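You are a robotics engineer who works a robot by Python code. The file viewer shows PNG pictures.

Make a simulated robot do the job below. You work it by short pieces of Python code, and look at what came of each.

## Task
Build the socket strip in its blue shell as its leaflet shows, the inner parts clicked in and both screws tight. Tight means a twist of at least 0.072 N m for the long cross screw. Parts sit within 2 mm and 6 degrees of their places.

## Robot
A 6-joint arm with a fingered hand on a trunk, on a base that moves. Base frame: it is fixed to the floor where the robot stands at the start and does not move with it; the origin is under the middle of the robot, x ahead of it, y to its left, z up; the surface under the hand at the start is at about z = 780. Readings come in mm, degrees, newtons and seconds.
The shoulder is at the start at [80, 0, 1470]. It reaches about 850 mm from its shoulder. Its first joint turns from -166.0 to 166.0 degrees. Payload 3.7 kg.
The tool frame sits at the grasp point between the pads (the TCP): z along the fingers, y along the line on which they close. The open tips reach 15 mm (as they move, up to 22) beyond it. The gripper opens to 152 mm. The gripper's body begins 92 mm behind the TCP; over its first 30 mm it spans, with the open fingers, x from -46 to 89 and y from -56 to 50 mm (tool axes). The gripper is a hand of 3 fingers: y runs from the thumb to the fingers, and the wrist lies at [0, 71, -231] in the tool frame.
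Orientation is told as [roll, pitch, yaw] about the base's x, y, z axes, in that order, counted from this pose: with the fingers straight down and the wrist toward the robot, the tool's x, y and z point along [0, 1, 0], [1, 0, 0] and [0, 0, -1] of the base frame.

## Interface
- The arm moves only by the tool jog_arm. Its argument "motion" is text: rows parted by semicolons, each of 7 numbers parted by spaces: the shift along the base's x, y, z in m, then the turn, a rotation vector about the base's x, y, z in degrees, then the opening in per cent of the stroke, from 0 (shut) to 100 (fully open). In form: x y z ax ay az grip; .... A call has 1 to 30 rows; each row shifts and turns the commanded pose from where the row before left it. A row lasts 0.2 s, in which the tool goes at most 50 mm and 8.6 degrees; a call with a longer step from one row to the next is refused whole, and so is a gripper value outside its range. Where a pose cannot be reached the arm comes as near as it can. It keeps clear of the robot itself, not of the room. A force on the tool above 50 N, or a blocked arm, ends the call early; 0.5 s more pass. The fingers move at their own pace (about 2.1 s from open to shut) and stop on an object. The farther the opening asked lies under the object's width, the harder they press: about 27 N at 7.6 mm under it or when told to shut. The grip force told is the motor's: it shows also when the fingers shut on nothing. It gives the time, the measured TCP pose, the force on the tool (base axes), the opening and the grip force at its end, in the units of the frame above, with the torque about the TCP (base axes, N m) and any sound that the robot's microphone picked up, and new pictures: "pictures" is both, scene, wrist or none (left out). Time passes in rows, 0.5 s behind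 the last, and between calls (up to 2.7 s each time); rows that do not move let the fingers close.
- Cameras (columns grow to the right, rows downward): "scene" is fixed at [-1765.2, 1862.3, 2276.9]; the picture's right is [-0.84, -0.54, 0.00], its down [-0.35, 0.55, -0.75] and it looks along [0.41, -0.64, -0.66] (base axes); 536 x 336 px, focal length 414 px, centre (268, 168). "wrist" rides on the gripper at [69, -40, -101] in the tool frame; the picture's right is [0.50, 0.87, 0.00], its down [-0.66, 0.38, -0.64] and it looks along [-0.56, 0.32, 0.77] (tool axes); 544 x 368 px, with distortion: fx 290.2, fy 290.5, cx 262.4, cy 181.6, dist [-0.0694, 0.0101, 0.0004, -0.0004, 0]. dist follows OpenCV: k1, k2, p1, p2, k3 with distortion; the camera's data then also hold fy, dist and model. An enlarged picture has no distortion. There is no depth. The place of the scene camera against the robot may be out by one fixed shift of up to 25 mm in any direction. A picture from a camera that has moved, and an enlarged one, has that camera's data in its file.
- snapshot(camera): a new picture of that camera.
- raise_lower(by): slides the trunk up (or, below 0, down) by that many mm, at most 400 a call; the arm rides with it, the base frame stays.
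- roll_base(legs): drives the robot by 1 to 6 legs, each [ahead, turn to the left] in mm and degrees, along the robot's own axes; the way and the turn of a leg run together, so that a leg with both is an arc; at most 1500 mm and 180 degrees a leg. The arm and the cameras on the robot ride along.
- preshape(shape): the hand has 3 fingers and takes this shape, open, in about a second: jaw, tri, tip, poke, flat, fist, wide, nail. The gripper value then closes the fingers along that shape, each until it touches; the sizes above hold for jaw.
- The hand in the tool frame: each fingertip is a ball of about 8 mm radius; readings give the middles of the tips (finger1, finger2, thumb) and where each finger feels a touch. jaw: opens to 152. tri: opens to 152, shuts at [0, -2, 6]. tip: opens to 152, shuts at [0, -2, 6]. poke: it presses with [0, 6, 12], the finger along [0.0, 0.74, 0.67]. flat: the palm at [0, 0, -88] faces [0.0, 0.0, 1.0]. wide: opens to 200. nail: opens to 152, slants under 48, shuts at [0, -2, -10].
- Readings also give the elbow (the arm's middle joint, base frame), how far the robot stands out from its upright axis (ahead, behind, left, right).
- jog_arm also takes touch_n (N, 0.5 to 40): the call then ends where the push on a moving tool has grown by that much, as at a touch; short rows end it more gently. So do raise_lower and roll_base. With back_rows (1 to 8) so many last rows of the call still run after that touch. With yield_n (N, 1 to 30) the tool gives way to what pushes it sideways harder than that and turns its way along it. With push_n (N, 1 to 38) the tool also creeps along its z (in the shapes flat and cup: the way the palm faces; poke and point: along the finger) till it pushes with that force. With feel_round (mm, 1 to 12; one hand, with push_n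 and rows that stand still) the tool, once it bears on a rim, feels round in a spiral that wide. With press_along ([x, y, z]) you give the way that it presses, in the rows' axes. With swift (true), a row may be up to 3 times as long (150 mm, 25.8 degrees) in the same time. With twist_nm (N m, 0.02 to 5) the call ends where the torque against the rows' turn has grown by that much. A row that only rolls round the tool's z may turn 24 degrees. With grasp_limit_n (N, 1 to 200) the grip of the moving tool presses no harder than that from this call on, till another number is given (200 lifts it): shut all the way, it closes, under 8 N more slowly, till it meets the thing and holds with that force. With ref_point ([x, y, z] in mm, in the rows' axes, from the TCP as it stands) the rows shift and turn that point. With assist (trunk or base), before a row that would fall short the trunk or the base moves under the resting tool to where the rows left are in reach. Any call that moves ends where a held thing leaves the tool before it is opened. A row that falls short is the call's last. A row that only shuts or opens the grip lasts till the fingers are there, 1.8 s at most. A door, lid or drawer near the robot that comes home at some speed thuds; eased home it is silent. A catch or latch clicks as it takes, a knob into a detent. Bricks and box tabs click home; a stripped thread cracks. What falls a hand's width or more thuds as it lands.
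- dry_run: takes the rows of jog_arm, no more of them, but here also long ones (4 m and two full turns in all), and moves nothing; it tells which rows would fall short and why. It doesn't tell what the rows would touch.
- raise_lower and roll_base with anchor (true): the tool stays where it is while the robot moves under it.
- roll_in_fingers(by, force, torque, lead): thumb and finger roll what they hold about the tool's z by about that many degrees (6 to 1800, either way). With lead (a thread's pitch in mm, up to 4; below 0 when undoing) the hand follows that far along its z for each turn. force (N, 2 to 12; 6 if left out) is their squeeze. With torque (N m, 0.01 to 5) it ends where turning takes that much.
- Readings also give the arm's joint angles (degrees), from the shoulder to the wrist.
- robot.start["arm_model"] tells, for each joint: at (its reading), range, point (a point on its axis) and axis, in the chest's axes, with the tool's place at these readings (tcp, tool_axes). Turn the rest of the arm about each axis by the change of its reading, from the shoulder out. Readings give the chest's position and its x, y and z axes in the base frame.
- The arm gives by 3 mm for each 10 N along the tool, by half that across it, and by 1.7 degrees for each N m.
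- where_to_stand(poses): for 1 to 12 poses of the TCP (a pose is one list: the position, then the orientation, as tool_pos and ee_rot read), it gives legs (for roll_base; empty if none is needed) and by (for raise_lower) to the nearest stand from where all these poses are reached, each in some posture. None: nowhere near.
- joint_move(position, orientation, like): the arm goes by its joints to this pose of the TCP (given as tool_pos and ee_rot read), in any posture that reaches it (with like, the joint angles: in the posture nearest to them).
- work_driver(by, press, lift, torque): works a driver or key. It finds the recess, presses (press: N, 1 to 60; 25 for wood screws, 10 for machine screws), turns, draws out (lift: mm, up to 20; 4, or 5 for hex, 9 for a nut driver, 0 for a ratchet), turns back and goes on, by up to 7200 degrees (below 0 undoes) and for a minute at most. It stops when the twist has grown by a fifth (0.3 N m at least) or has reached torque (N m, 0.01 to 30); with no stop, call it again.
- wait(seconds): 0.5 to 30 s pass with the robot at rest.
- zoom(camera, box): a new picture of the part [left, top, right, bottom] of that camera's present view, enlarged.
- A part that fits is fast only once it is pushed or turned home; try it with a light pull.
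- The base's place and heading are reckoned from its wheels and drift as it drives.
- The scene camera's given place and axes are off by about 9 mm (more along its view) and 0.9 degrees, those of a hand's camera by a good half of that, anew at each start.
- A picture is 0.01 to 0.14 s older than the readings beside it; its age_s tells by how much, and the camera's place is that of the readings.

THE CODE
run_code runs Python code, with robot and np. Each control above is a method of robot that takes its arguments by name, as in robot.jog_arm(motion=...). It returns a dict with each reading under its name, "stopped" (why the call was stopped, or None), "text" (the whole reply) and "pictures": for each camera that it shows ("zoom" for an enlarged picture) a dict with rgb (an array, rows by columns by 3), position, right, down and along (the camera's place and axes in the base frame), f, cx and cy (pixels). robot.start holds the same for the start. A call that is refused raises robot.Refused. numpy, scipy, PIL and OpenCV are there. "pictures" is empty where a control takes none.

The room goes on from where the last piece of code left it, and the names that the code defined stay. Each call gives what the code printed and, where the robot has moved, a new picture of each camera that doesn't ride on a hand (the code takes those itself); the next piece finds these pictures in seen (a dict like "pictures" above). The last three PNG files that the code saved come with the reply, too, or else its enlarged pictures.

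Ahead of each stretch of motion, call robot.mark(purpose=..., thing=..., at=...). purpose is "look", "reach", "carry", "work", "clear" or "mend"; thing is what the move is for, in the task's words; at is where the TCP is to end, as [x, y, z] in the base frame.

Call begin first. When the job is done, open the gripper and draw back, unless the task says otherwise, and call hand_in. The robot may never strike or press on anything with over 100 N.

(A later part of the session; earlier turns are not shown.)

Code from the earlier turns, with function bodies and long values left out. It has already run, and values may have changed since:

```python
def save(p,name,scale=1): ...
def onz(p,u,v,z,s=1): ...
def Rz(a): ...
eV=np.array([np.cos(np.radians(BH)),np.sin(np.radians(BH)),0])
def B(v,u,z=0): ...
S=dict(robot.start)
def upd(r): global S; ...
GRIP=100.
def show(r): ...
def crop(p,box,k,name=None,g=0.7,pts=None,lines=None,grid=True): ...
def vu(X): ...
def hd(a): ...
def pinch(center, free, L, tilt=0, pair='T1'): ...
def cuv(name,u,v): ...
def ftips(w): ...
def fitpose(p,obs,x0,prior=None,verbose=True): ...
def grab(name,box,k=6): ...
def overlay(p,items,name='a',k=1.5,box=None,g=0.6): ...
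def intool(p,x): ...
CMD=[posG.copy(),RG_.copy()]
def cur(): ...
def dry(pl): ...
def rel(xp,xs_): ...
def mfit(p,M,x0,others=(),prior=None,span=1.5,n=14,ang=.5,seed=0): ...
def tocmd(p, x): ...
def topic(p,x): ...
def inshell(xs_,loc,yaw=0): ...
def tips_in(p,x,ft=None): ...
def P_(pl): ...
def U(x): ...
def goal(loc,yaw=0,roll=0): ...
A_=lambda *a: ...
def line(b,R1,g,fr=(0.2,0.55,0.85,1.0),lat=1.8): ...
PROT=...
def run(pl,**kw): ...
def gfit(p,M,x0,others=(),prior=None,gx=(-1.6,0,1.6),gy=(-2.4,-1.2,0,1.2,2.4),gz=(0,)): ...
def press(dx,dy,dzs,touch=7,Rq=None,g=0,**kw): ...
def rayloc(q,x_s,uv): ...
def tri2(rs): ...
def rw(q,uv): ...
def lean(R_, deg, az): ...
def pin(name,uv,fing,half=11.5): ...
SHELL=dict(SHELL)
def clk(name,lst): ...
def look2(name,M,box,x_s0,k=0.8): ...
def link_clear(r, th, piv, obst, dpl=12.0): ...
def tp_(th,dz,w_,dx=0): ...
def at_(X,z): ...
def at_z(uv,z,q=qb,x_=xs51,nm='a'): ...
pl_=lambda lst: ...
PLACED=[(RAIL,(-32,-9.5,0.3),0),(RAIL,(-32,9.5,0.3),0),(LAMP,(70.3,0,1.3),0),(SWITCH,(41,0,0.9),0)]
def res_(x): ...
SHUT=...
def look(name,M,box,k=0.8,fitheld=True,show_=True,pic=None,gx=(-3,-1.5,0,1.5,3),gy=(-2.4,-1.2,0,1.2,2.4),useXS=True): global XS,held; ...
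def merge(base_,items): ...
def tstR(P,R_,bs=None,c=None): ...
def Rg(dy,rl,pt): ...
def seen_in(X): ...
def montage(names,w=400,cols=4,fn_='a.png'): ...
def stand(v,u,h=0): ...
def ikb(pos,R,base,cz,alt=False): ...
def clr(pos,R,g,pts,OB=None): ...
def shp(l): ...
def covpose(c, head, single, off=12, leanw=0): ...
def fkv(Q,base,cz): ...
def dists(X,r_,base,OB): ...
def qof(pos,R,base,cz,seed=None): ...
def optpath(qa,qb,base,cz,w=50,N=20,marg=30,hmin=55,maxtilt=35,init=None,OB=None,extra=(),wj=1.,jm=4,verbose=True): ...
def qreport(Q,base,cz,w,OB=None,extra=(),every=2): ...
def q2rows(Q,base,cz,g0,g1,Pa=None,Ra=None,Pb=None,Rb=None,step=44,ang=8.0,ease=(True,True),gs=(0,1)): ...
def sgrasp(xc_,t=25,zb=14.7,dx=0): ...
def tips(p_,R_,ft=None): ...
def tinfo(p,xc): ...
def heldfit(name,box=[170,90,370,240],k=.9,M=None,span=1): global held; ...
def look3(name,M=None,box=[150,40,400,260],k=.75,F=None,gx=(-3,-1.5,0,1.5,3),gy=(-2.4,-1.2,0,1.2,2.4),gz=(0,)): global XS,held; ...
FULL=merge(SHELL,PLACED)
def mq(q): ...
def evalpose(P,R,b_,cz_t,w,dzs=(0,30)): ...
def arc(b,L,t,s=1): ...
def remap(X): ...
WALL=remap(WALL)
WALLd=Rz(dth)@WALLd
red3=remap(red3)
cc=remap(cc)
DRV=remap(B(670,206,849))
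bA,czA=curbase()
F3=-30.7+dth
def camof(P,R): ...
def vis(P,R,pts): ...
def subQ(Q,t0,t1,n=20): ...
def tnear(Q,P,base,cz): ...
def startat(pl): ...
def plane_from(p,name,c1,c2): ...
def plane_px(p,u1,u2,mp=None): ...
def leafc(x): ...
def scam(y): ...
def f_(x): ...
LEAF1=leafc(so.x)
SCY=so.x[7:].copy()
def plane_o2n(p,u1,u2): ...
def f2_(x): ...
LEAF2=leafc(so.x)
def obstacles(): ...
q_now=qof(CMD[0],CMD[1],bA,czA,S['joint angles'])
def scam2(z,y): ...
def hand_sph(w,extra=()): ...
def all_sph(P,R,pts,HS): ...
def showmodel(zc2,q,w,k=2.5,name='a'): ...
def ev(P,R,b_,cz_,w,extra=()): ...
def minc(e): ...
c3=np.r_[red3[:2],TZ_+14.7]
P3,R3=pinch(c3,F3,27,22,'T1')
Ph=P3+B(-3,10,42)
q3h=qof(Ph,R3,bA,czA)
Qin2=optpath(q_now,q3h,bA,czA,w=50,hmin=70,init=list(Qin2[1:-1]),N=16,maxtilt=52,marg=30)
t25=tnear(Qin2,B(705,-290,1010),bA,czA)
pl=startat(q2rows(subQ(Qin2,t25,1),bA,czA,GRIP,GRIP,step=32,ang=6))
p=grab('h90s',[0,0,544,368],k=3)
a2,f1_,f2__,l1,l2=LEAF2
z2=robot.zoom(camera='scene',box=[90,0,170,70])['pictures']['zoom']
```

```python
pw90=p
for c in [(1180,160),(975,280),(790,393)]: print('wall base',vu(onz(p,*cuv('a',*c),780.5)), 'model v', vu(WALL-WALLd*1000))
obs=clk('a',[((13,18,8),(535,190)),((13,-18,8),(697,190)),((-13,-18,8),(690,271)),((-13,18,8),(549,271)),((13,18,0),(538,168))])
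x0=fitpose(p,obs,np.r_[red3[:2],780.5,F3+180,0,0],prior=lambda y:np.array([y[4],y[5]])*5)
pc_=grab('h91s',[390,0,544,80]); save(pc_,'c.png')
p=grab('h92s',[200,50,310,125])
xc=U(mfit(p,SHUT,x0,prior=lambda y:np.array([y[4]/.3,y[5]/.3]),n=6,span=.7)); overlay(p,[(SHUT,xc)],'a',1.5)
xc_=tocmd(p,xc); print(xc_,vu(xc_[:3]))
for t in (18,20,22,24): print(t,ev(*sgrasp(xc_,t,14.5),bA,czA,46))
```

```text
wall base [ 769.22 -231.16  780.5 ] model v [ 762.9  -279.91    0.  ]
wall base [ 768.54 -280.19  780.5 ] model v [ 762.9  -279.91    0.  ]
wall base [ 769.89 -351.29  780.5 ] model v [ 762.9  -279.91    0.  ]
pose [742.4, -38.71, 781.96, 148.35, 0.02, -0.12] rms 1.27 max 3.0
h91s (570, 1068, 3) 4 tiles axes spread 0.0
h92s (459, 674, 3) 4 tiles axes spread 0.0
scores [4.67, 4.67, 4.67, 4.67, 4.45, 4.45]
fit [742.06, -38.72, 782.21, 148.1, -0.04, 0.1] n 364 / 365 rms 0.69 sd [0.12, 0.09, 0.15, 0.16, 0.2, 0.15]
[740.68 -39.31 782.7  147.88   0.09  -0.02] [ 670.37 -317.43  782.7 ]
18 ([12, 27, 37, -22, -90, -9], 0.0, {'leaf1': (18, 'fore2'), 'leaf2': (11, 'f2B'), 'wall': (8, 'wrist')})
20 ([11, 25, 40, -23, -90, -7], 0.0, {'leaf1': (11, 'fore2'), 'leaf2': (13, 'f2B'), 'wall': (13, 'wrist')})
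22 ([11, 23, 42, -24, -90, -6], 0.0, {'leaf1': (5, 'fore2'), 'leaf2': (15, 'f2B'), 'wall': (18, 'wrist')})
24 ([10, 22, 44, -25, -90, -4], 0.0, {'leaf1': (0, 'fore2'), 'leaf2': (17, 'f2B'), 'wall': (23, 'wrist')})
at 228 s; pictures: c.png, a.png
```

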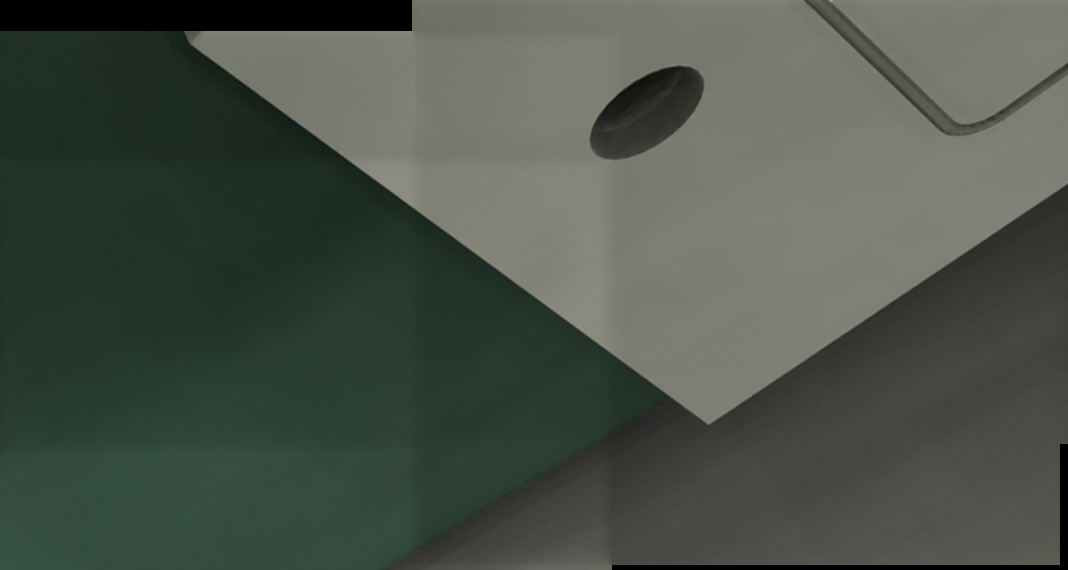

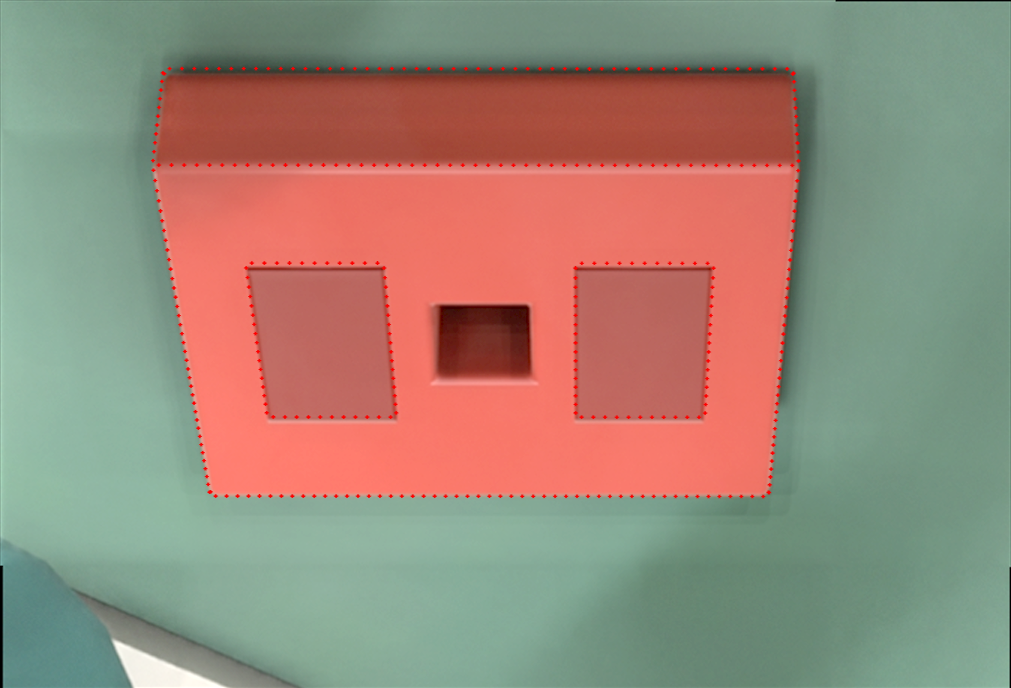

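```python
WALL=WALL+eV*4; PROT['WALL']=WALL; OB_=obstacles()
Pg,Rg_=sgrasp(xc_,19,14.9,dx=-1.0)
pl=line(Pg,Rg_,GRIP,fr=(0.2,0.5,0.78,0.94,1.0),lat=1.5)
for P,R,g in pl: print(ev(P,R,bA,czA,50))
dry(pl); r=run(pl)
p=grab('h93s',[170,90,370,240]); x=topic(p,xc_)
xc=U(mfit(p,SHUT,x,prior=lambda y:np.array([y[4]/.3,y[5]/.3]),n=8,span=1)); overlay(p,[(SHUT,xc)],'a',.9)
print(tocmd(p,xc)); print(tips_in(p,xc,np.array(S['fingertips']))); print(tips_in(p,xc,ftips(33.6)))
```

```text
([8, 17, 62, -24, -103, -9], 0.0, {'leaf1': (14, 'fore2'), 'leaf2': (26, 'f2b'), 'wall': (24, 'wrist')})
([10, 19, 58, -23, -101, -10], 0.0, {'leaf1': (13, 'fore2'), 'leaf2': (20, 'f2B'), 'wall': (21, 'wrist')})
([11, 22, 51, -23, -97, -10], 0.0, {'leaf1': (13, 'fore2'), 'leaf2': (11, 'f2B'), 'wall': (17, 'wrist')})
([12, 24, 44, -23, -93, -9], 0.0, {'leaf1': (15, 'fore2'), 'leaf2': (9, 'f2B'), 'wall': (14, 'wrist')})
([12, 25, 40, -23, -91, -8], 0.0, {'leaf1': (15, 'fore2'), 'leaf2': (11, 'f2B'), 'wall': (14, 'wrist')})
([12, 26, 38, -23, -90, -8], 0.0, {'leaf1': (15, 'fore2'), 'leaf2': (11, 'f2B'), 'wall': (14, 'wrist')})
every row is in reach
{'stopped': None, 'time_s': 229.4, 'tool_pos': [750.7, -44.6, 805.1], 'ee_rot': [-16.5, -9.6, 29.3], 'force': [-0.4, 0.3, 0.2], 'ft_torque': [0.01, 0.0, 0.0], 'grip_width': 49.2, 'grip_force': 0.1, 'joint angles': [12.1, 26.5, 0.0, 36.6, -22.7, -89.0, -7.9]}
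   fingertips: [[28.2, 15.2, 6.0], [-29.1, 16.3, 5.5], [0.1, -32.7, 5.6]]
   joints allow a turn about the tool's z of: [180.0, -150.0]
  reading-cmd vuz [ 0.99  0.08 -2.21]
h93s (913, 1219, 3) 9 tiles axes spread 0.0
scores [4.08, 3.76, 3.53, 3.53, 3.53, 3.45]
fit [741.63, -39.04, 781.62, 148.08, -0.06, 0.15] n 343 / 365 rms 0.54 sd [0.09, 0.06, 0.09, 0.14, 0.16, 0.13]
[742.48 -39.73 781.99 148.09  -0.04   0.2 ]
[[  4.8 -26.7  14.2]
 [-42.5   1.2  30.8]
 [  4.7  28.8  14.7]]
[[  0.6 -20.9  15.6]
 [-34.5   0.7  27.6]
 [  0.8  22.1  15.6]]
at 229 s; pictures: scene, a.png
```

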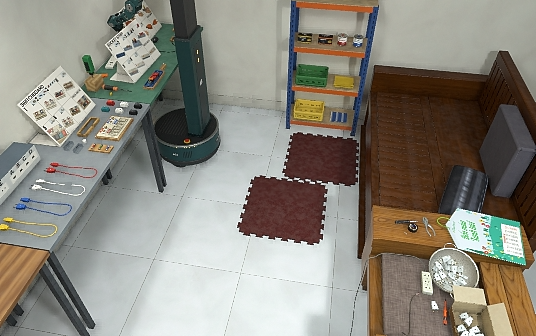

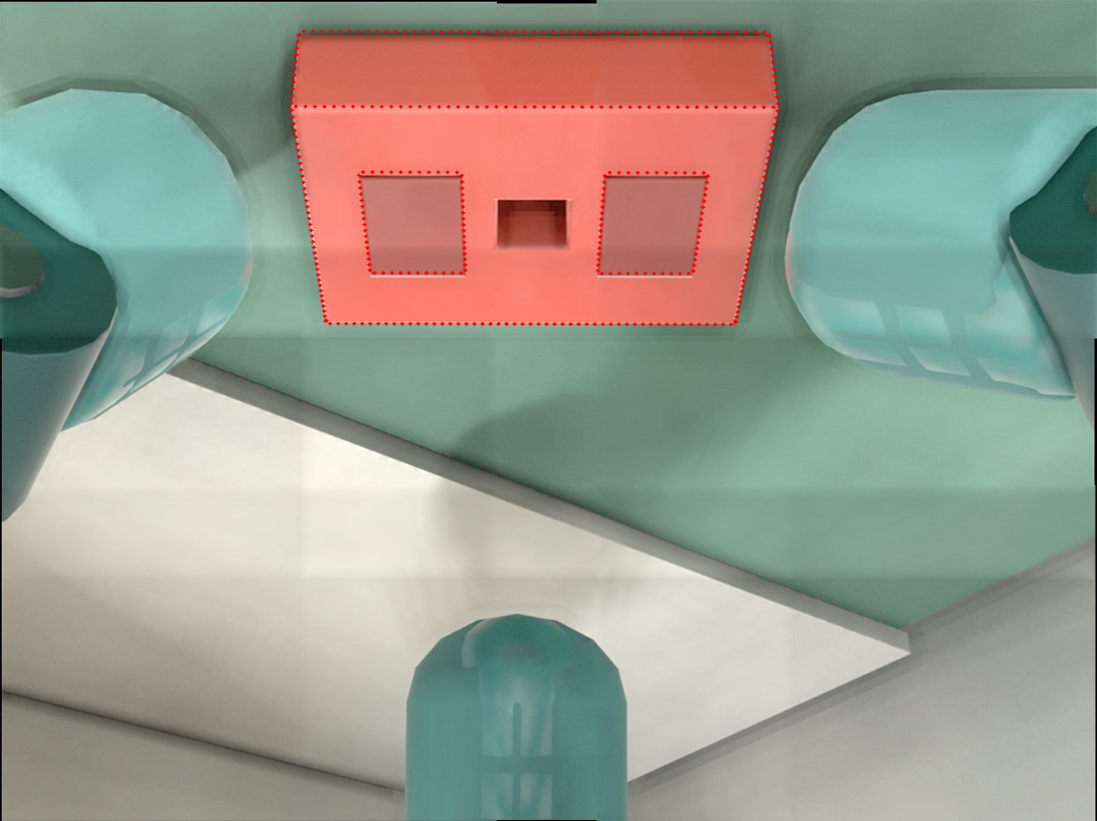

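```python
xc_=tocmd(p,xc); Pn=CMD[0]+hd(xc_[3])*-0.7+A_(0,0,-1.0); Rq=CMD[1].copy()
r=run(P_([(Pn,Rq,GRIP),(Pn,Rq,0),(Pn,Rq,0)]),grasp_limit_n=7)
if S['grip_force']<5: r=upd(robot.wait(seconds=1.2)); show(r)
p=grab('h94s',[170,90,370,240]); x=topic(p,xc_)
xc=gfit(p,SHUT,x,gx=(-1.5,0,1.5),gy=(-3,-1.5,0,1.5)); overlay(p,[(SHUT,xc)],'a',.9)
print(tocmd(p,xc)); tinfo(p,xc)
```

```text
{'stopped': None, 'time_s': 231.1, 'tool_pos': [750.6, -44.7, 805.4], 'ee_rot': [-16.5, -9.5, 29.3], 'force': [-0.2, 0.1, 1.8], 'ft_torque': [0.02, -0.02, 0.02], 'grip_width': 23.7, 'grip_force': 0.0, 'joint angles': [12.1, 26.8, 0.0, 35.9, -22.7, -88.6, -7.7]}
   mean force: [-0.36, 0.0, 1.93]
   fingertips: [[22.4, 13.3, 6.5], [-10.1, 6.0, 6.0], [0.2, -21.8, 6.3]]
   touch: [[22.6, 8.2, 14.3], -, [3.9, -22.2, 13.5]]
   joints allow a turn about the tool's z of: [180.0, -150.0]
  reading-cmd vuz [ 0.45  0.59 -0.91]
{'stopped': None, 'time_s': 232.3, 'tool_pos': [750.4, -44.6, 805.4], 'ee_rot': [-16.5, -9.5, 29.3], 'force': [0.0, 0.9, 2.0], 'ft_torque': [-0.01, -0.01, -0.02], 'grip_width': 22.1, 'grip_force': 5.5, 'joint angles': [12.1, 26.8, 0.0, 35.8, -22.7, -88.5, -7.7]}
   mean force: [0.16, 0.05, 0.52]
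   fingertips: [[22.4, 13.3, 6.5], [-1.0, 0.7, 1.3], [-0.2, -21.0, 6.5]]
   touch: [[22.7, 7.5, 15.6], -, [5.0, -22.8, 14.8]]
h94s (913, 1219, 3) 9 tiles axes spread 0.0
scores [5.41, 3.89, 3.77, 3.64, 2.97, 2.91, 2.07, 1.85]
fit [743.33, -39.93, 781.41, 149.27, -0.12, -1.02] n 273 / 275 rms 0.34 sd [0.12, 0.08, 0.12, 0.3, 0.32, 0.15]
[742.9  -40.38 781.86 149.27  -0.02  -0.98]
tips [[0.6, -22.5, 14.1], [-10.2, 0.4, 23.8], [-0.7, 18.6, 15.0]]
touch [[0.6, -17.6, 4.5], None, [1.5, 17.5, 5.3]]
at 232 s; pictures: scene, a.png
```

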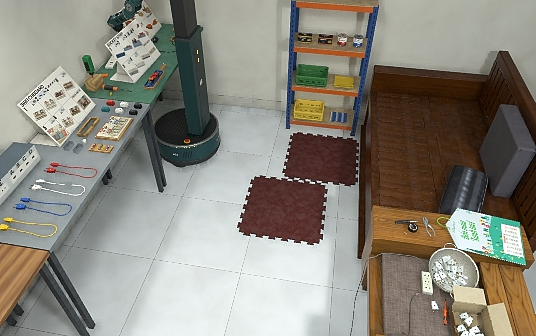

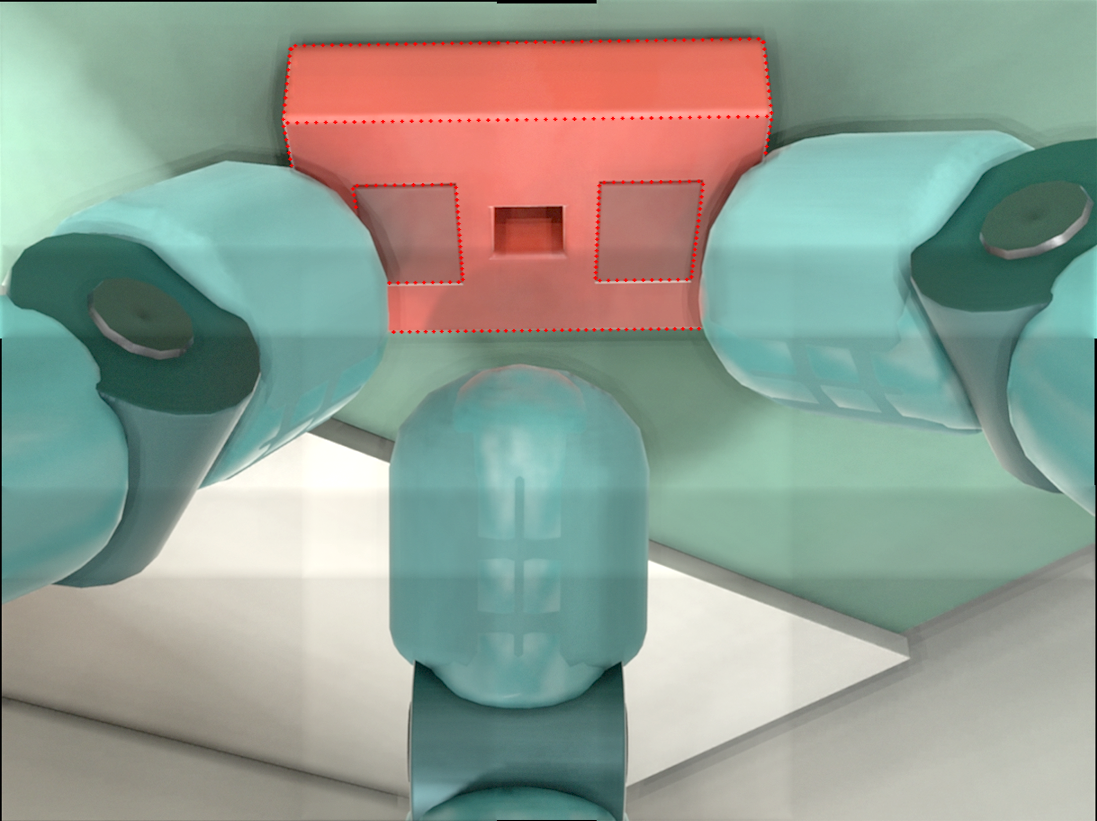

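```python
held=intool(p,xc)
EXS=[('sh%d'%i,held[0]+held[1]@A_(0,y,4),15) for i,y in enumerate((-8,8))]
Pl=CMD[0]+B(-2,4,24); Rl=CMD[1].copy(); print(ev(Pl,Rl,bA,czA,22,EXS))
ql=qof(Pl,Rl,bA,czA,S['joint angles'])
Pe,Re=goal((-70,0,50),0); qe=qof(Pe,Re,bA,czA); print(qe.round(),ev(*goal((-70,0,17),0),bA,czA,22))
ini=list(Qin2[::-1][1:13:3])
ini2=[np.array([2,5,105,-20,-111,0.]),np.array([0,0,130,-10,-111,20.]),np.array([-20,-5,140,10,-111,60.]),np.array([-50,-10,140,25,-108,90.])]
Qout=optpath(ql,qe,bA,czA,w=30,hmin=65,init=ini2,N=22,maxtilt=52,marg=30,extra=EXS)
pl=q2rows(Qout,bA,czA,0,0,step=36,ang=7)
a,e1,e2,l1,l2=LEAF1; KP={'cov':cc,'covR':cc-hd(119)*100,'covL':cc+hd(119)*100,'drvtop':DRV+[0,0,150],'drvhole':DRV}
for k,(P,R,g) in enumerate(pl): print(k,vu(P).round(),vis(P,R,KP))
```

```text
([12, 22, 51, -23, -98, -11], 0.0, {'leaf1': (15, 'fore2'), 'leaf2': (9, 'f2B'), 'wall': (16, 'wrist')})
[-74. -16. 105.  33. -96. 112.] ([-74, -15, 97, 33, -90, 108], 0.0, {})
cost 4145
  [675, -323, 830] [-17, -9, 29] [12, 22, 51, -23, -98, -11] {'leaf1': (15, 'fore2'), 'leaf2': (9, 'f2B'), 'wall': (16, 'wrist'), 'table': (13, 'sh1')}
  [692, -297, 883] [-22, -18, 24] [6, 15, 73, -21, -108, -1] {'leaf1': (28, 'fore2'), 'leaf2': (29, 'f2m'), 'wall': (25, 'wrist'), 'table': (64, 'sh1')}
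  [702, -253, 921] [-18, -30, 12] [0, 9, 89, -13, -111, 16] {'wall': (34, 'f1k')}
  [704, -201, 957] [-6, -38, -5] [-6, 5, 102, -3, -111, 35] {'leaf1': (33, 'palm'), 'wall': (30, 'f1k')}
  [704, -142, 1001] [9, -39, -23] [-13, 4, 113, 5, -111, 53] {'leaf1': (29, 'thB'), 'wall': (29, 'sh0')}
  [684, -76, 1045] [21, -37, -33] [-22, 2, 124, 10, -111, 67] {'leaf1': (38, 'thb')}
  [644, -13, 1084] [30, -32, -36] [-33, 0, 135, 12, -111, 79] {'leaf1': (34, 'thm')}
  [591, 38, 1106] [33, -25, -35] [-44, -2, 142, 15, -111, 90] {'leaf1': (35, 'sh1')}
  [527, 59, 1081] [26, -21, -28] [-53, -5, 142, 17, -111, 98] {'leaf1': (32, 'sh0')}
  [458, 49, 1014] [12, -18, -20] [-60, -10, 134, 21, -109, 105] {}
  [385, 23, 938] [-4, -14, -13] [-67, -14, 121, 26, -104, 109] {}
  [312, -14, 869] [-17, -10, -8] [-74, -16, 105, 33, -96, 112] {'table': (51, 'sh0')}
0 [ 675. -323.  830.] {'covR': [488, 19]}
1 [ 680. -318.  846.] {}
2 [ 689. -303.  875.] {}
3 [ 696. -285.  895.] {}
4 [ 700. -267.  910.] {}
5 [ 702. -248.  924.] {}
6 [ 704. -227.  938.] {}
7 [ 704. -205.  953.] {'covR': [166, 18]}
8 [ 704. -181.  971.] {'covR': [158, 48]}
9 [ 705. -154.  992.] {'covR': [157, 77]}
10 [ 701. -126. 1013.] {'cov': [100, 22], 'covR': [163, 103]}
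11 [ 693.  -98. 1031.] {'cov': [119, 59], 'covR': [173, 123]}
12 [ 681.  -70. 1049.] {'cov': [139, 86], 'covR': [185, 140]}
13 [ 666.  -43. 1065.] {'cov': [159, 108], 'covR': [199, 154], 'covL': [98, 37]}
14 [ 648.  -17. 1081.] {'cov': [178, 126], 'covR': [213, 167], 'covL': [128, 66]}
15 [ 627.    7. 1094.] {'cov': [198, 140], 'covR': [228, 179], 'covL': [157, 88]}
16 [ 602.   30. 1104.] {'cov': [220, 151], 'covR': [246, 188], 'covL': [185, 103]}
17 [ 573.   48. 1105.] {'cov': [246, 156], 'covR': [268, 192], 'covL': [217, 110]}
18 [ 543.   58. 1092.] {'cov': [275, 152], 'covR': [293, 189], 'covL': [251, 104]}
19 [ 515.   59. 1071.] {'cov': [303, 142], 'covR': [317, 182], 'covL': [285, 92]}
20 [ 490.   56. 1047.] {'cov': [333, 133], 'covR': [341, 175], 'covL': [321, 79]}
21 [ 466.   51. 1022.] {'cov': [364, 125], 'covR': [367, 169], 'covL': [360, 66]}
22 [442.  45. 997.] {'cov': [399, 120], 'covR': [394, 166], 'covL': [405, 56]}
23 [418.  37. 972.] {'cov': [437, 118], 'covR': [424, 166], 'covL': [456, 48]}
24 [395.  28. 948.] {'cov': [481, 119], 'covR': [457, 169], 'covL': [518, 44]}
25 [371.  17. 925.] {'cov': [531, 125], 'covR': [493, 175]}
26 [347.   6. 902.] {'covR': [533, 186]}
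27 [323.  -7. 880.] {}
28 [312. -14. 869.] {}
at 232 s; pictures: none, as the robot has not moved
```

```python
robot.mark(purpose='carry',thing='shutter 3',at=goal((-70,0,17),0)[0].round().tolist())
c0=CMD[0].copy(); r=run(P_([(c0+(Pl-c0)*s,Rl,0) for s in (.08,.3,.65,1)]))
p,xc=heldfit('h95s')
```

```text
{'stopped': None, 'time_s': 233.6, 'tool_pos': [748.0, -42.2, 828.7], 'ee_rot': [-16.5, -9.5, 29.3], 'force': [-0.2, -0.3, 0.9], 'ft_torque': [-0.01, 0.01, 0.03], 'grip_width': 22.1, 'grip_force': 5.0, 'joint angles': [11.8, 22.1, 0.0, 50.2, -22.8, -97.5, -11.2]}
   fingertips: [[22.4, 13.3, 6.5], [-1.0, 0.7, 1.3], [-0.2, -21.0, 6.5]]
   touch: [[23.1, 8.0, 14.9], -, [4.4, -23.4, 14.5]]
   joints allow a turn about the tool's z of: [180.0, -150.0]
  reading-cmd vuz [ 1.   -0.11 -1.61]
h95s (913, 1219, 3) 9 tiles axes spread 0.0
scores [5.13, 5.11, 5.11, 5.11, 5.11, 5.11]
fit [741.15, -37.23, 805.07, 149.24, -0.08, -1.81] n 273 / 274 rms 0.47 sd [0.13, 0.09, 0.13, 0.31, 0.33, 0.15]
moved in hand [-0.18  0.02 -0.31] rot [-0.   -0.84 -0.09]
tips [[1.0, -22.5, 14.4], [-9.7, 0.4, 24.2], [-0.3, 18.6, 15.3]]
touch [[1.2, -18.2, 5.4], None, [1.7, 18.3, 6.0]]
at 234 s; pictures: scene, a.png
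```

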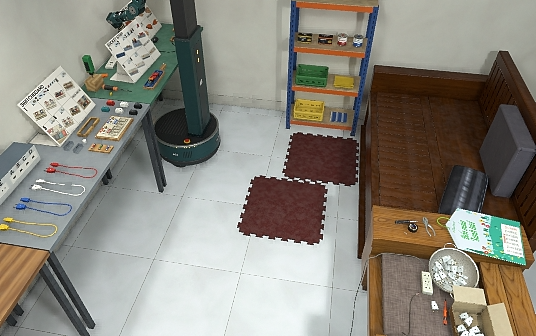

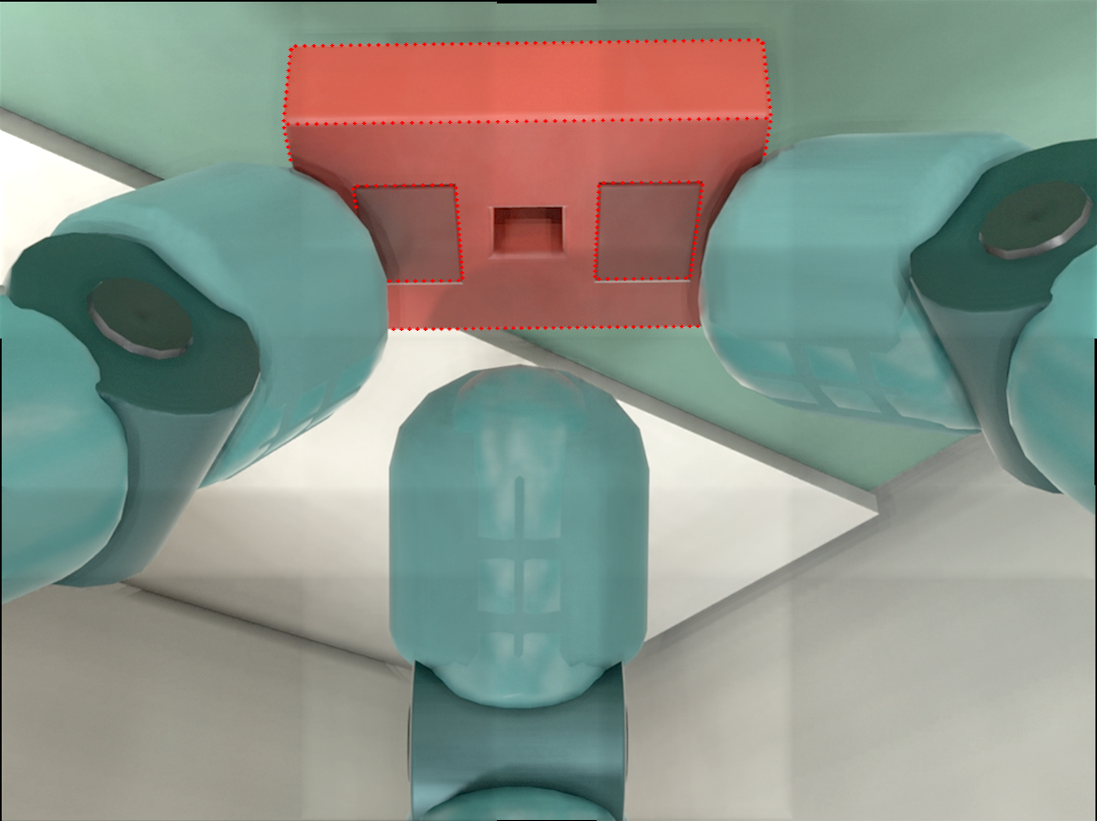

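```python
t13=tnear(Qout,pl[13][0],bA,czA)
pl1=startat(q2rows(subQ(Qout,0,t13),bA,czA,0,0,step=32,ang=6.5)); dry(pl1)
r=run(pl1,grasp_limit_n=8.5)
p=grab('h96s',[40,0,260,200]); save(p,'b.png',.9); pcov=p
p,xc=heldfit('h97s')
```

```text
every row is in reach
{'stopped': None, 'time_s': 237.0, 'tool_pos': [632.3, 212.9, 1063.4], 'ee_rot': [26.1, -34.7, -35.2], 'force': [0.1, 0.2, -0.7], 'ft_torque': [-0.01, -0.01, 0.03], 'grip_width': 21.7, 'grip_force': 4.1, 'joint angles': [-27.5, 0.6, 0.0, 129.0, 10.8, -110.4, 72.7]}
   fingertips: [[22.4, 13.3, 6.5], [2.1, -0.1, -0.5], [-0.2, -21.0, 6.5]]
   touch: [[22.8, 8.4, 15.5], -, [4.9, -23.1, 15.5]]
   joints allow a turn about the tool's z of: [90.0, 0.0]
  reading-cmd vuz [-0.14  0.29 -1.9 ]
h96s (1285, 1424, 3) 12 tiles axes spread 0.0
h97s (913, 1219, 3) 9 tiles axes spread 0.0
scores [5.34, 5.34, 5.34, 5.34, 5.34, 5.34]
fit [646.06, 230.47, 1048.89, 109.35, -44.79, -15.92] n 273 / 273 rms 0.53 sd [0.13, 0.09, 0.12, 0.25, 0.37, 0.24]
moved in hand [-0.32 -0.11 -0.36] rot [ 0.06 -0.09  0.13]
tips [[1.3, -22.4, 14.8], [-5.8, -0.4, 25.2], [0.1, 18.7, 15.6]]
touch [[0.8, -18.3, 5.4], None, [1.9, 17.9, 5.3]]
at 237 s; pictures: scene, b.png, a.png
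```

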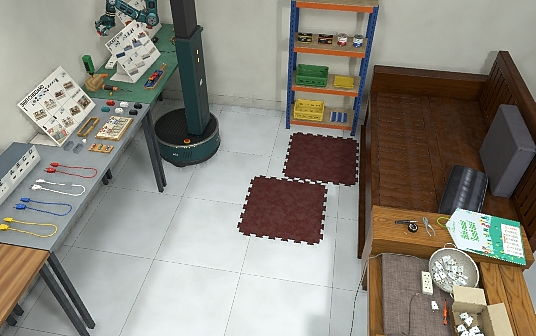

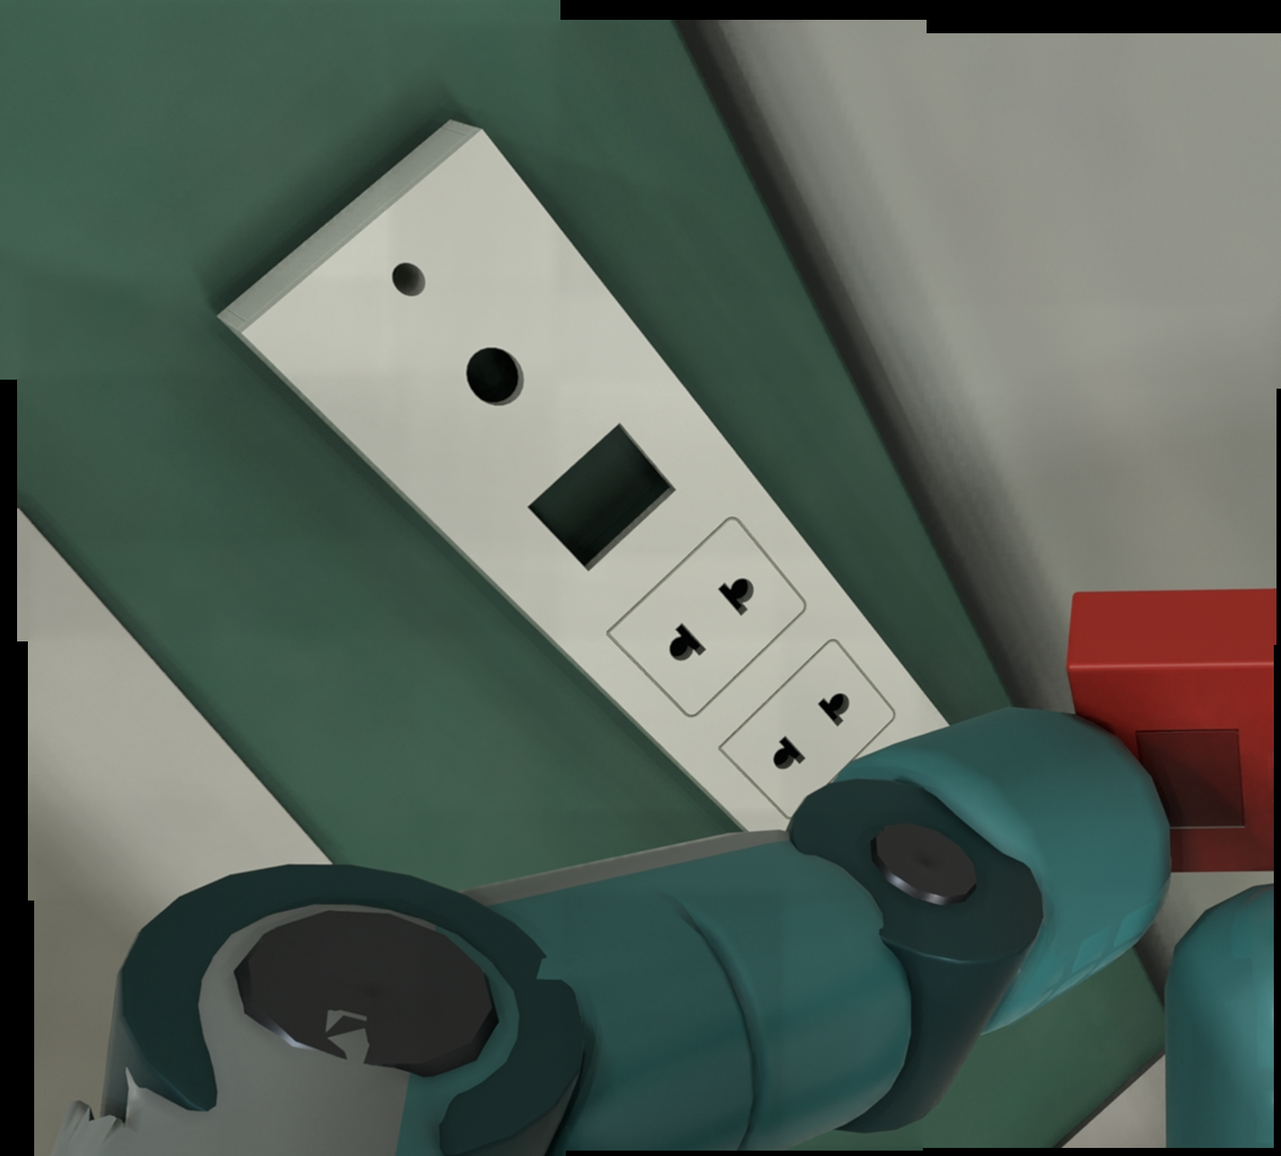

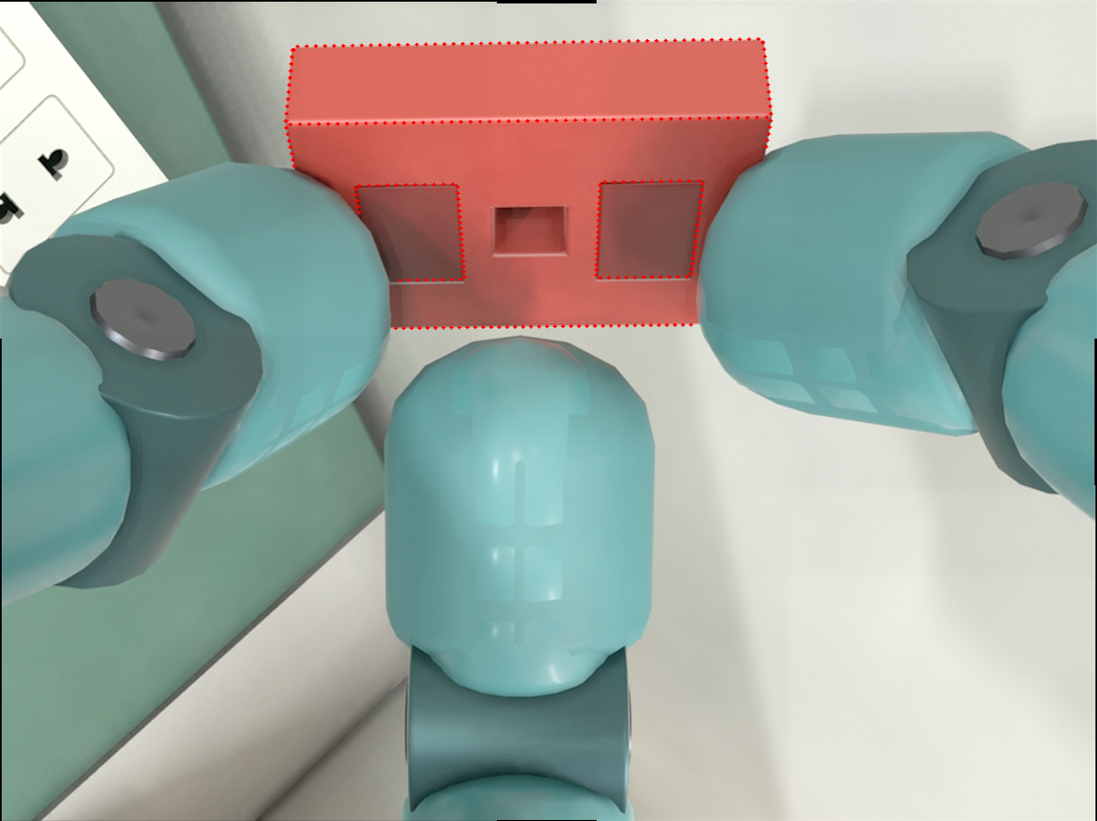

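```python
Pe,Re=goal((-70,0,50),0); qe2=qof(Pe,Re,bA,czA,qe); Qs=subQ(Qout,t13,1); Qs=Qs+(qe2-Qs[-1])*np.linspace(0,1,len(Qs))[:,None]**2
pl2=startat(q2rows(Qs,bA,czA,0,0,step=38,ang=7,ease=(True,False)))+[goal((-70,0,z_),0)+(0,) for z_ in (39,33)]; dry(pl2)
r=run(pl2)
p,xh,x_s,o=look3('h98s',box=[170,0,380,260],gx=(-4.5,-3,-1.5,0,1.5,3,4.5),gy=(-3,-1.5,0,1.5,3),gz=(-2,0,2),k=.7); tinfo(p,xh)
```

```text
every row is in reach
{'stopped': None, 'time_s': 240.7, 'tool_pos': [292.5, 105.2, 851.0], 'ee_rot': [-18.3, -10.4, -8.0], 'force': [-0.4, -0.4, 0.8], 'ft_torque': [-0.01, 0.03, -0.02], 'grip_width': 21.3, 'grip_force': 3.8, 'joint angles': [-74.6, -14.8, 0.0, 99.7, 32.9, -92.7, 110.6]}
   fingertips: [[22.4, 13.3, 6.5], [-2.5, 0.6, 2.9], [-0.2, -21.8, 6.3]]
   touch: [[22.8, 7.7, 15.8], -, [4.5, -23.1, 15.6]]
   joints allow a turn about the tool's z of: [50.0, -40.0]
  reading-cmd vuz [-0.9  -0.66 -1.7 ]
h98s (1609, 1327, 3) 15 tiles axes spread 0.0
scores [5.41, 5.41, 5.41, 5.41, 5.41]
fit [288.72, 112.3, 825.96, 111.21, -0.65, -0.69] n 279 / 280 rms 0.48 sd [0.08, 0.13, 0.11, 0.29, 0.3, 0.14]
moved in hand [0.78 0.27 0.2 ] rot [-0.75 -0.74 -0.49]
scores [3.87, 3.81, 3.01, 2.99, 2.78, 2.67, 2.66, 2.51]
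fit [264.34, 176.79, 795.53, 111.89, -0.07, -0.67] n 868 / 917 rms 0.75 sd [0.04, 0.05, 0.08, 0.03, 0.06, 0.06]
part in shell: xyz [-68.56, 1.39, 31.24] rot xyz [-0.59, -0.02, -0.68]
XS [265.71, 178.62, 797.13, 112.06, -0.16, -0.72]
tips [[0.9, -22.8, 14.3], [-11.5, 0.8, 23.5], [-0.2, 18.9, 15.7]]
touch [[0.5, -18.0, 4.6], None, [0.7, 17.8, 5.3]]
at 241 s; pictures: scene, a.png
```

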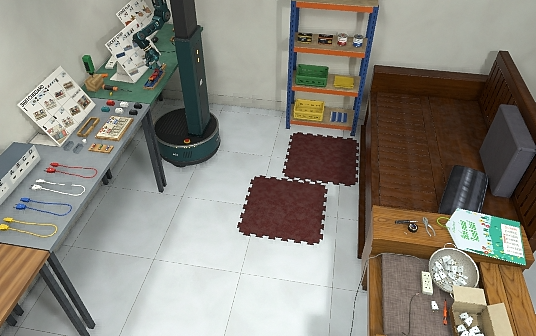

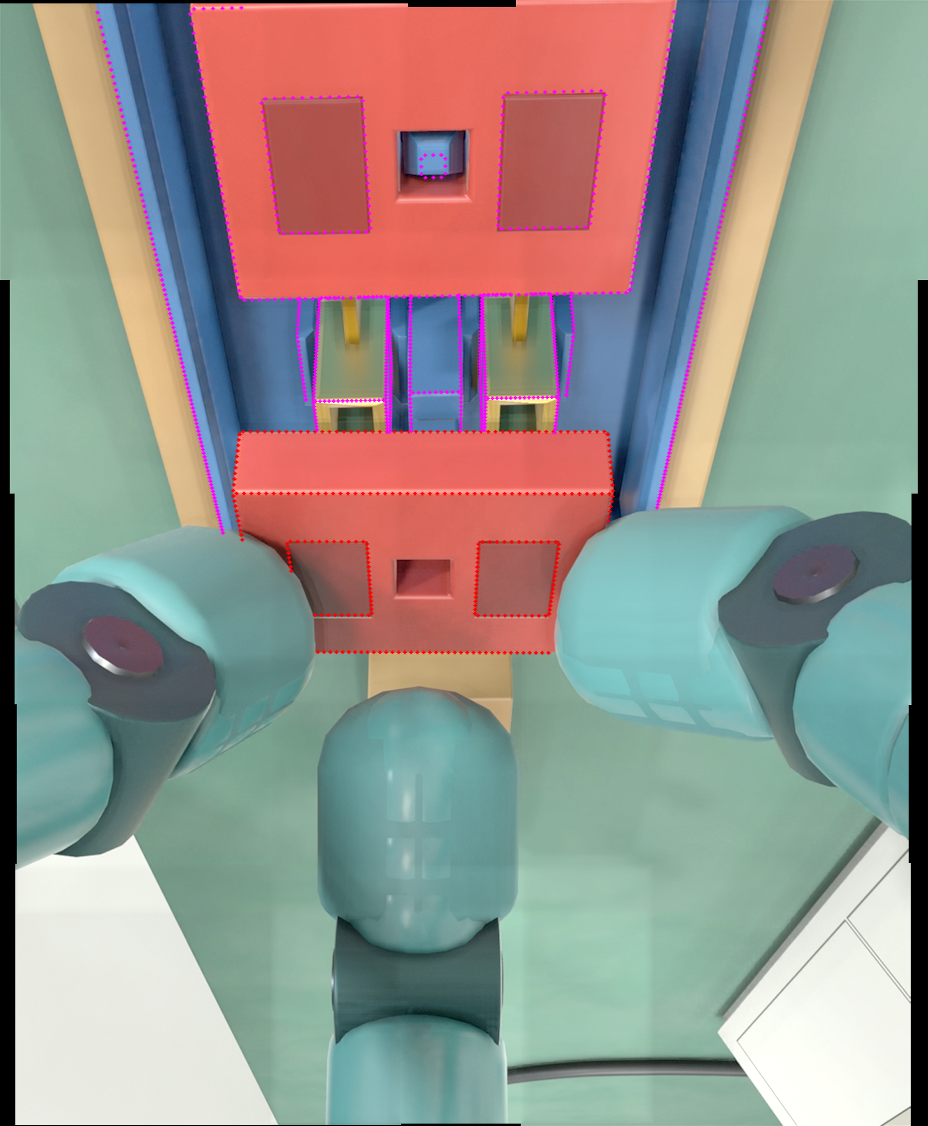

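```python
robot.mark(purpose='work',thing='shutter 3',at=(CMD[0]-A_(0,0,15)).round().tolist())
Rq=goal((-70,0,17),0)[1]; Rq=Rz(0.6)@CMD[1]
r=press(-1.25,-1.2,(1.5,3.5,5.5,7.5,9.5,11.5,13,14.5,15.7,16.8,17.8),touch=8,Rq=Rq)
p,xh,x_s,o=look3('h99s',box=[170,0,380,260],gx=(-1.5,0,1.5),gy=(-1,0,1),gz=(-2,0,2),k=.7); tinfo(p,xh)
```

```text
{'stopped': None, 'time_s': 243.4, 'tool_pos': [295.3, 105.1, 836.0], 'ee_rot': [-18.4, -10.3, -7.4], 'force': [1.2, -0.5, 6.0], 'ft_torque': [0.04, 0.06, 0.01], 'grip_width': 22.7, 'grip_force': 9.0, 'joint angles': [-73.9, -14.3, 0.0, 96.1, 32.7, -90.6, 107.9]}
   fingertips: [[22.4, 13.3, 6.5], [2.0, -1.4, -0.2], [-0.2, -21.8, 6.3]]
   touch: [[24.0, 8.0, 15.1], -, [5.9, -22.6, 15.1]]
   joints allow a turn about the tool's z of: [50.0, -40.0]
   heard: snap
  reading-cmd vuz [ 0.37 -0.56  1.1 ]
h99s (1609, 1327, 3) 15 tiles axes spread 0.0
scores [5.54, 5.52, 5.52, 5.52, 5.48]
fit [292.17, 113.42, 810.69, 111.79, -0.51, -0.83] n 274 / 276 rms 0.47 sd [0.08, 0.13, 0.12, 0.29, 0.3, 0.15]
moved in hand [0.04 0.12 0.44] rot [ 0.08 -0.03 -0.05]
scores [1.82, 1.68, 1.61, 1.59, 1.54, 1.49, 1.47, 1.42]
fit [266.24, 178.2, 795.44, 112.37, -0.49, 0.06] n 407 / 771 rms 0.8 sd [0.04, 0.04, 0.08, 0.05, 0.08, 0.08]
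part in shell: xyz [-69.79, 0.54, 15.18] rot xyz [-0.02, -0.88, -0.59]
XS [265.64, 178.15, 794.81, 112.52, -0.64, 0.12]
tips [[0.9, -22.9, 13.9], [-5.9, 0.0, 24.2], [-0.3, 18.8, 15.2]]
touch [[1.5, -19.0, 4.5], None, [1.7, 16.5, 4.9]]
at 243 s; pictures: scene, a.png
```

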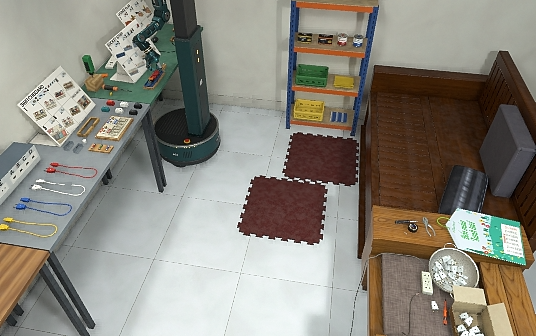

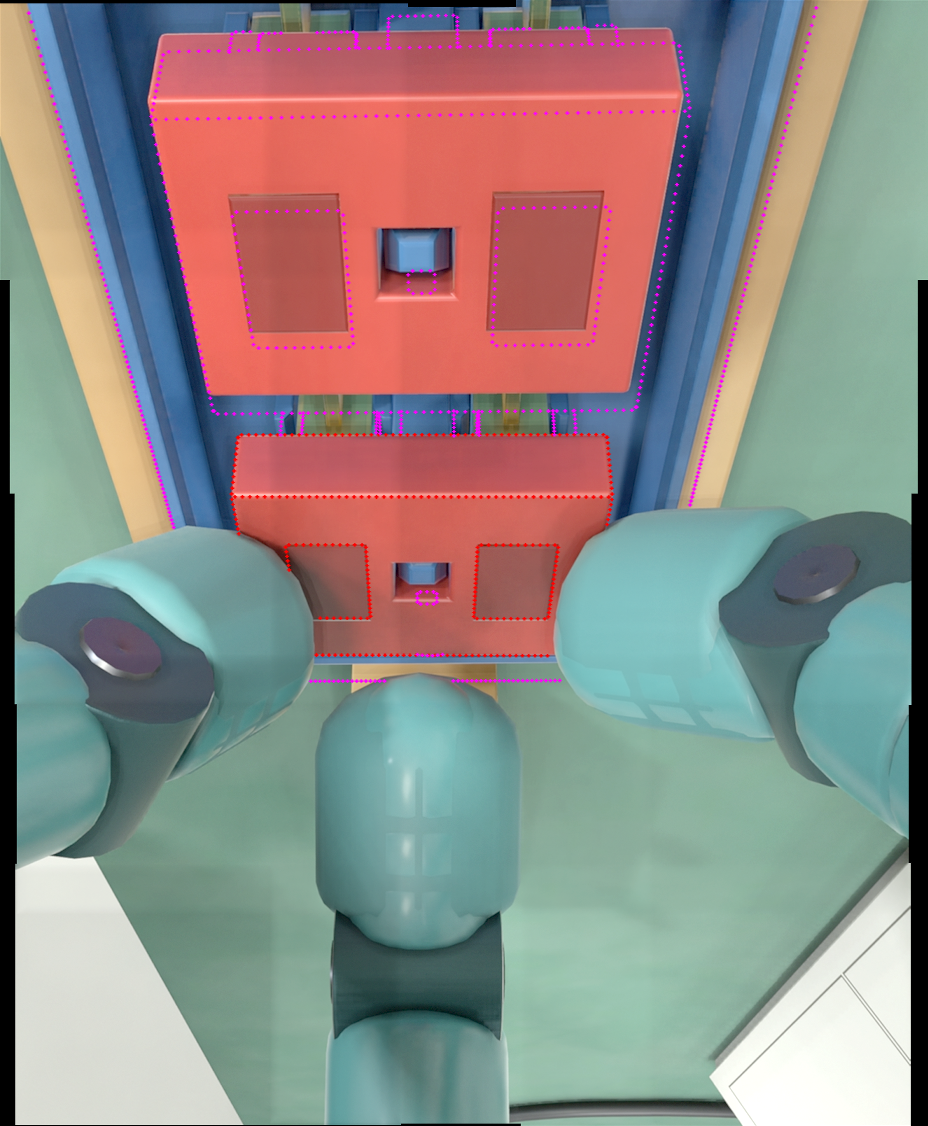

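```python
x0=inshell(xh,(70,0,-17)); x_s=gfit(p,FULL,x0,others=[(SHUT,xh)],prior=lambda y: np.array([y[4]/0.15,y[5]/0.3]),gx=(-1,0,1),gy=(-.7,0,.7)); rel(xh,x_s); print(tocmd(p,x_s)); overlay(p,[(SHUT,xh),(FULL,x_s)],'a',.6)
PLACED.append((SHUT,(-70,0,17.0),0)); FULL=merge(SHELL,PLACED); XS=np.array([264.8,177.6,794.3,111.9,0,0])
crop(pcov,(200,100,800,500),2.2,'b',g=.6)
```

```text
scores [4.03, 4.0, 3.98, 3.95, 2.62, 2.58, 1.65, 1.52]
fit [265.69, 178.48, 794.0, 112.13, -0.14, -0.51] n 753 / 804 rms 0.69 sd [0.03, 0.03, 0.05, 0.03, 0.05, 0.04]
part in shell: xyz [-70.09, -0.07, 17.31] rot xyz [-0.37, -0.32, -0.34]
[265.09 178.43 793.38 112.27  -0.3   -0.44]
at 243 s; pictures: a.png, b.png
```

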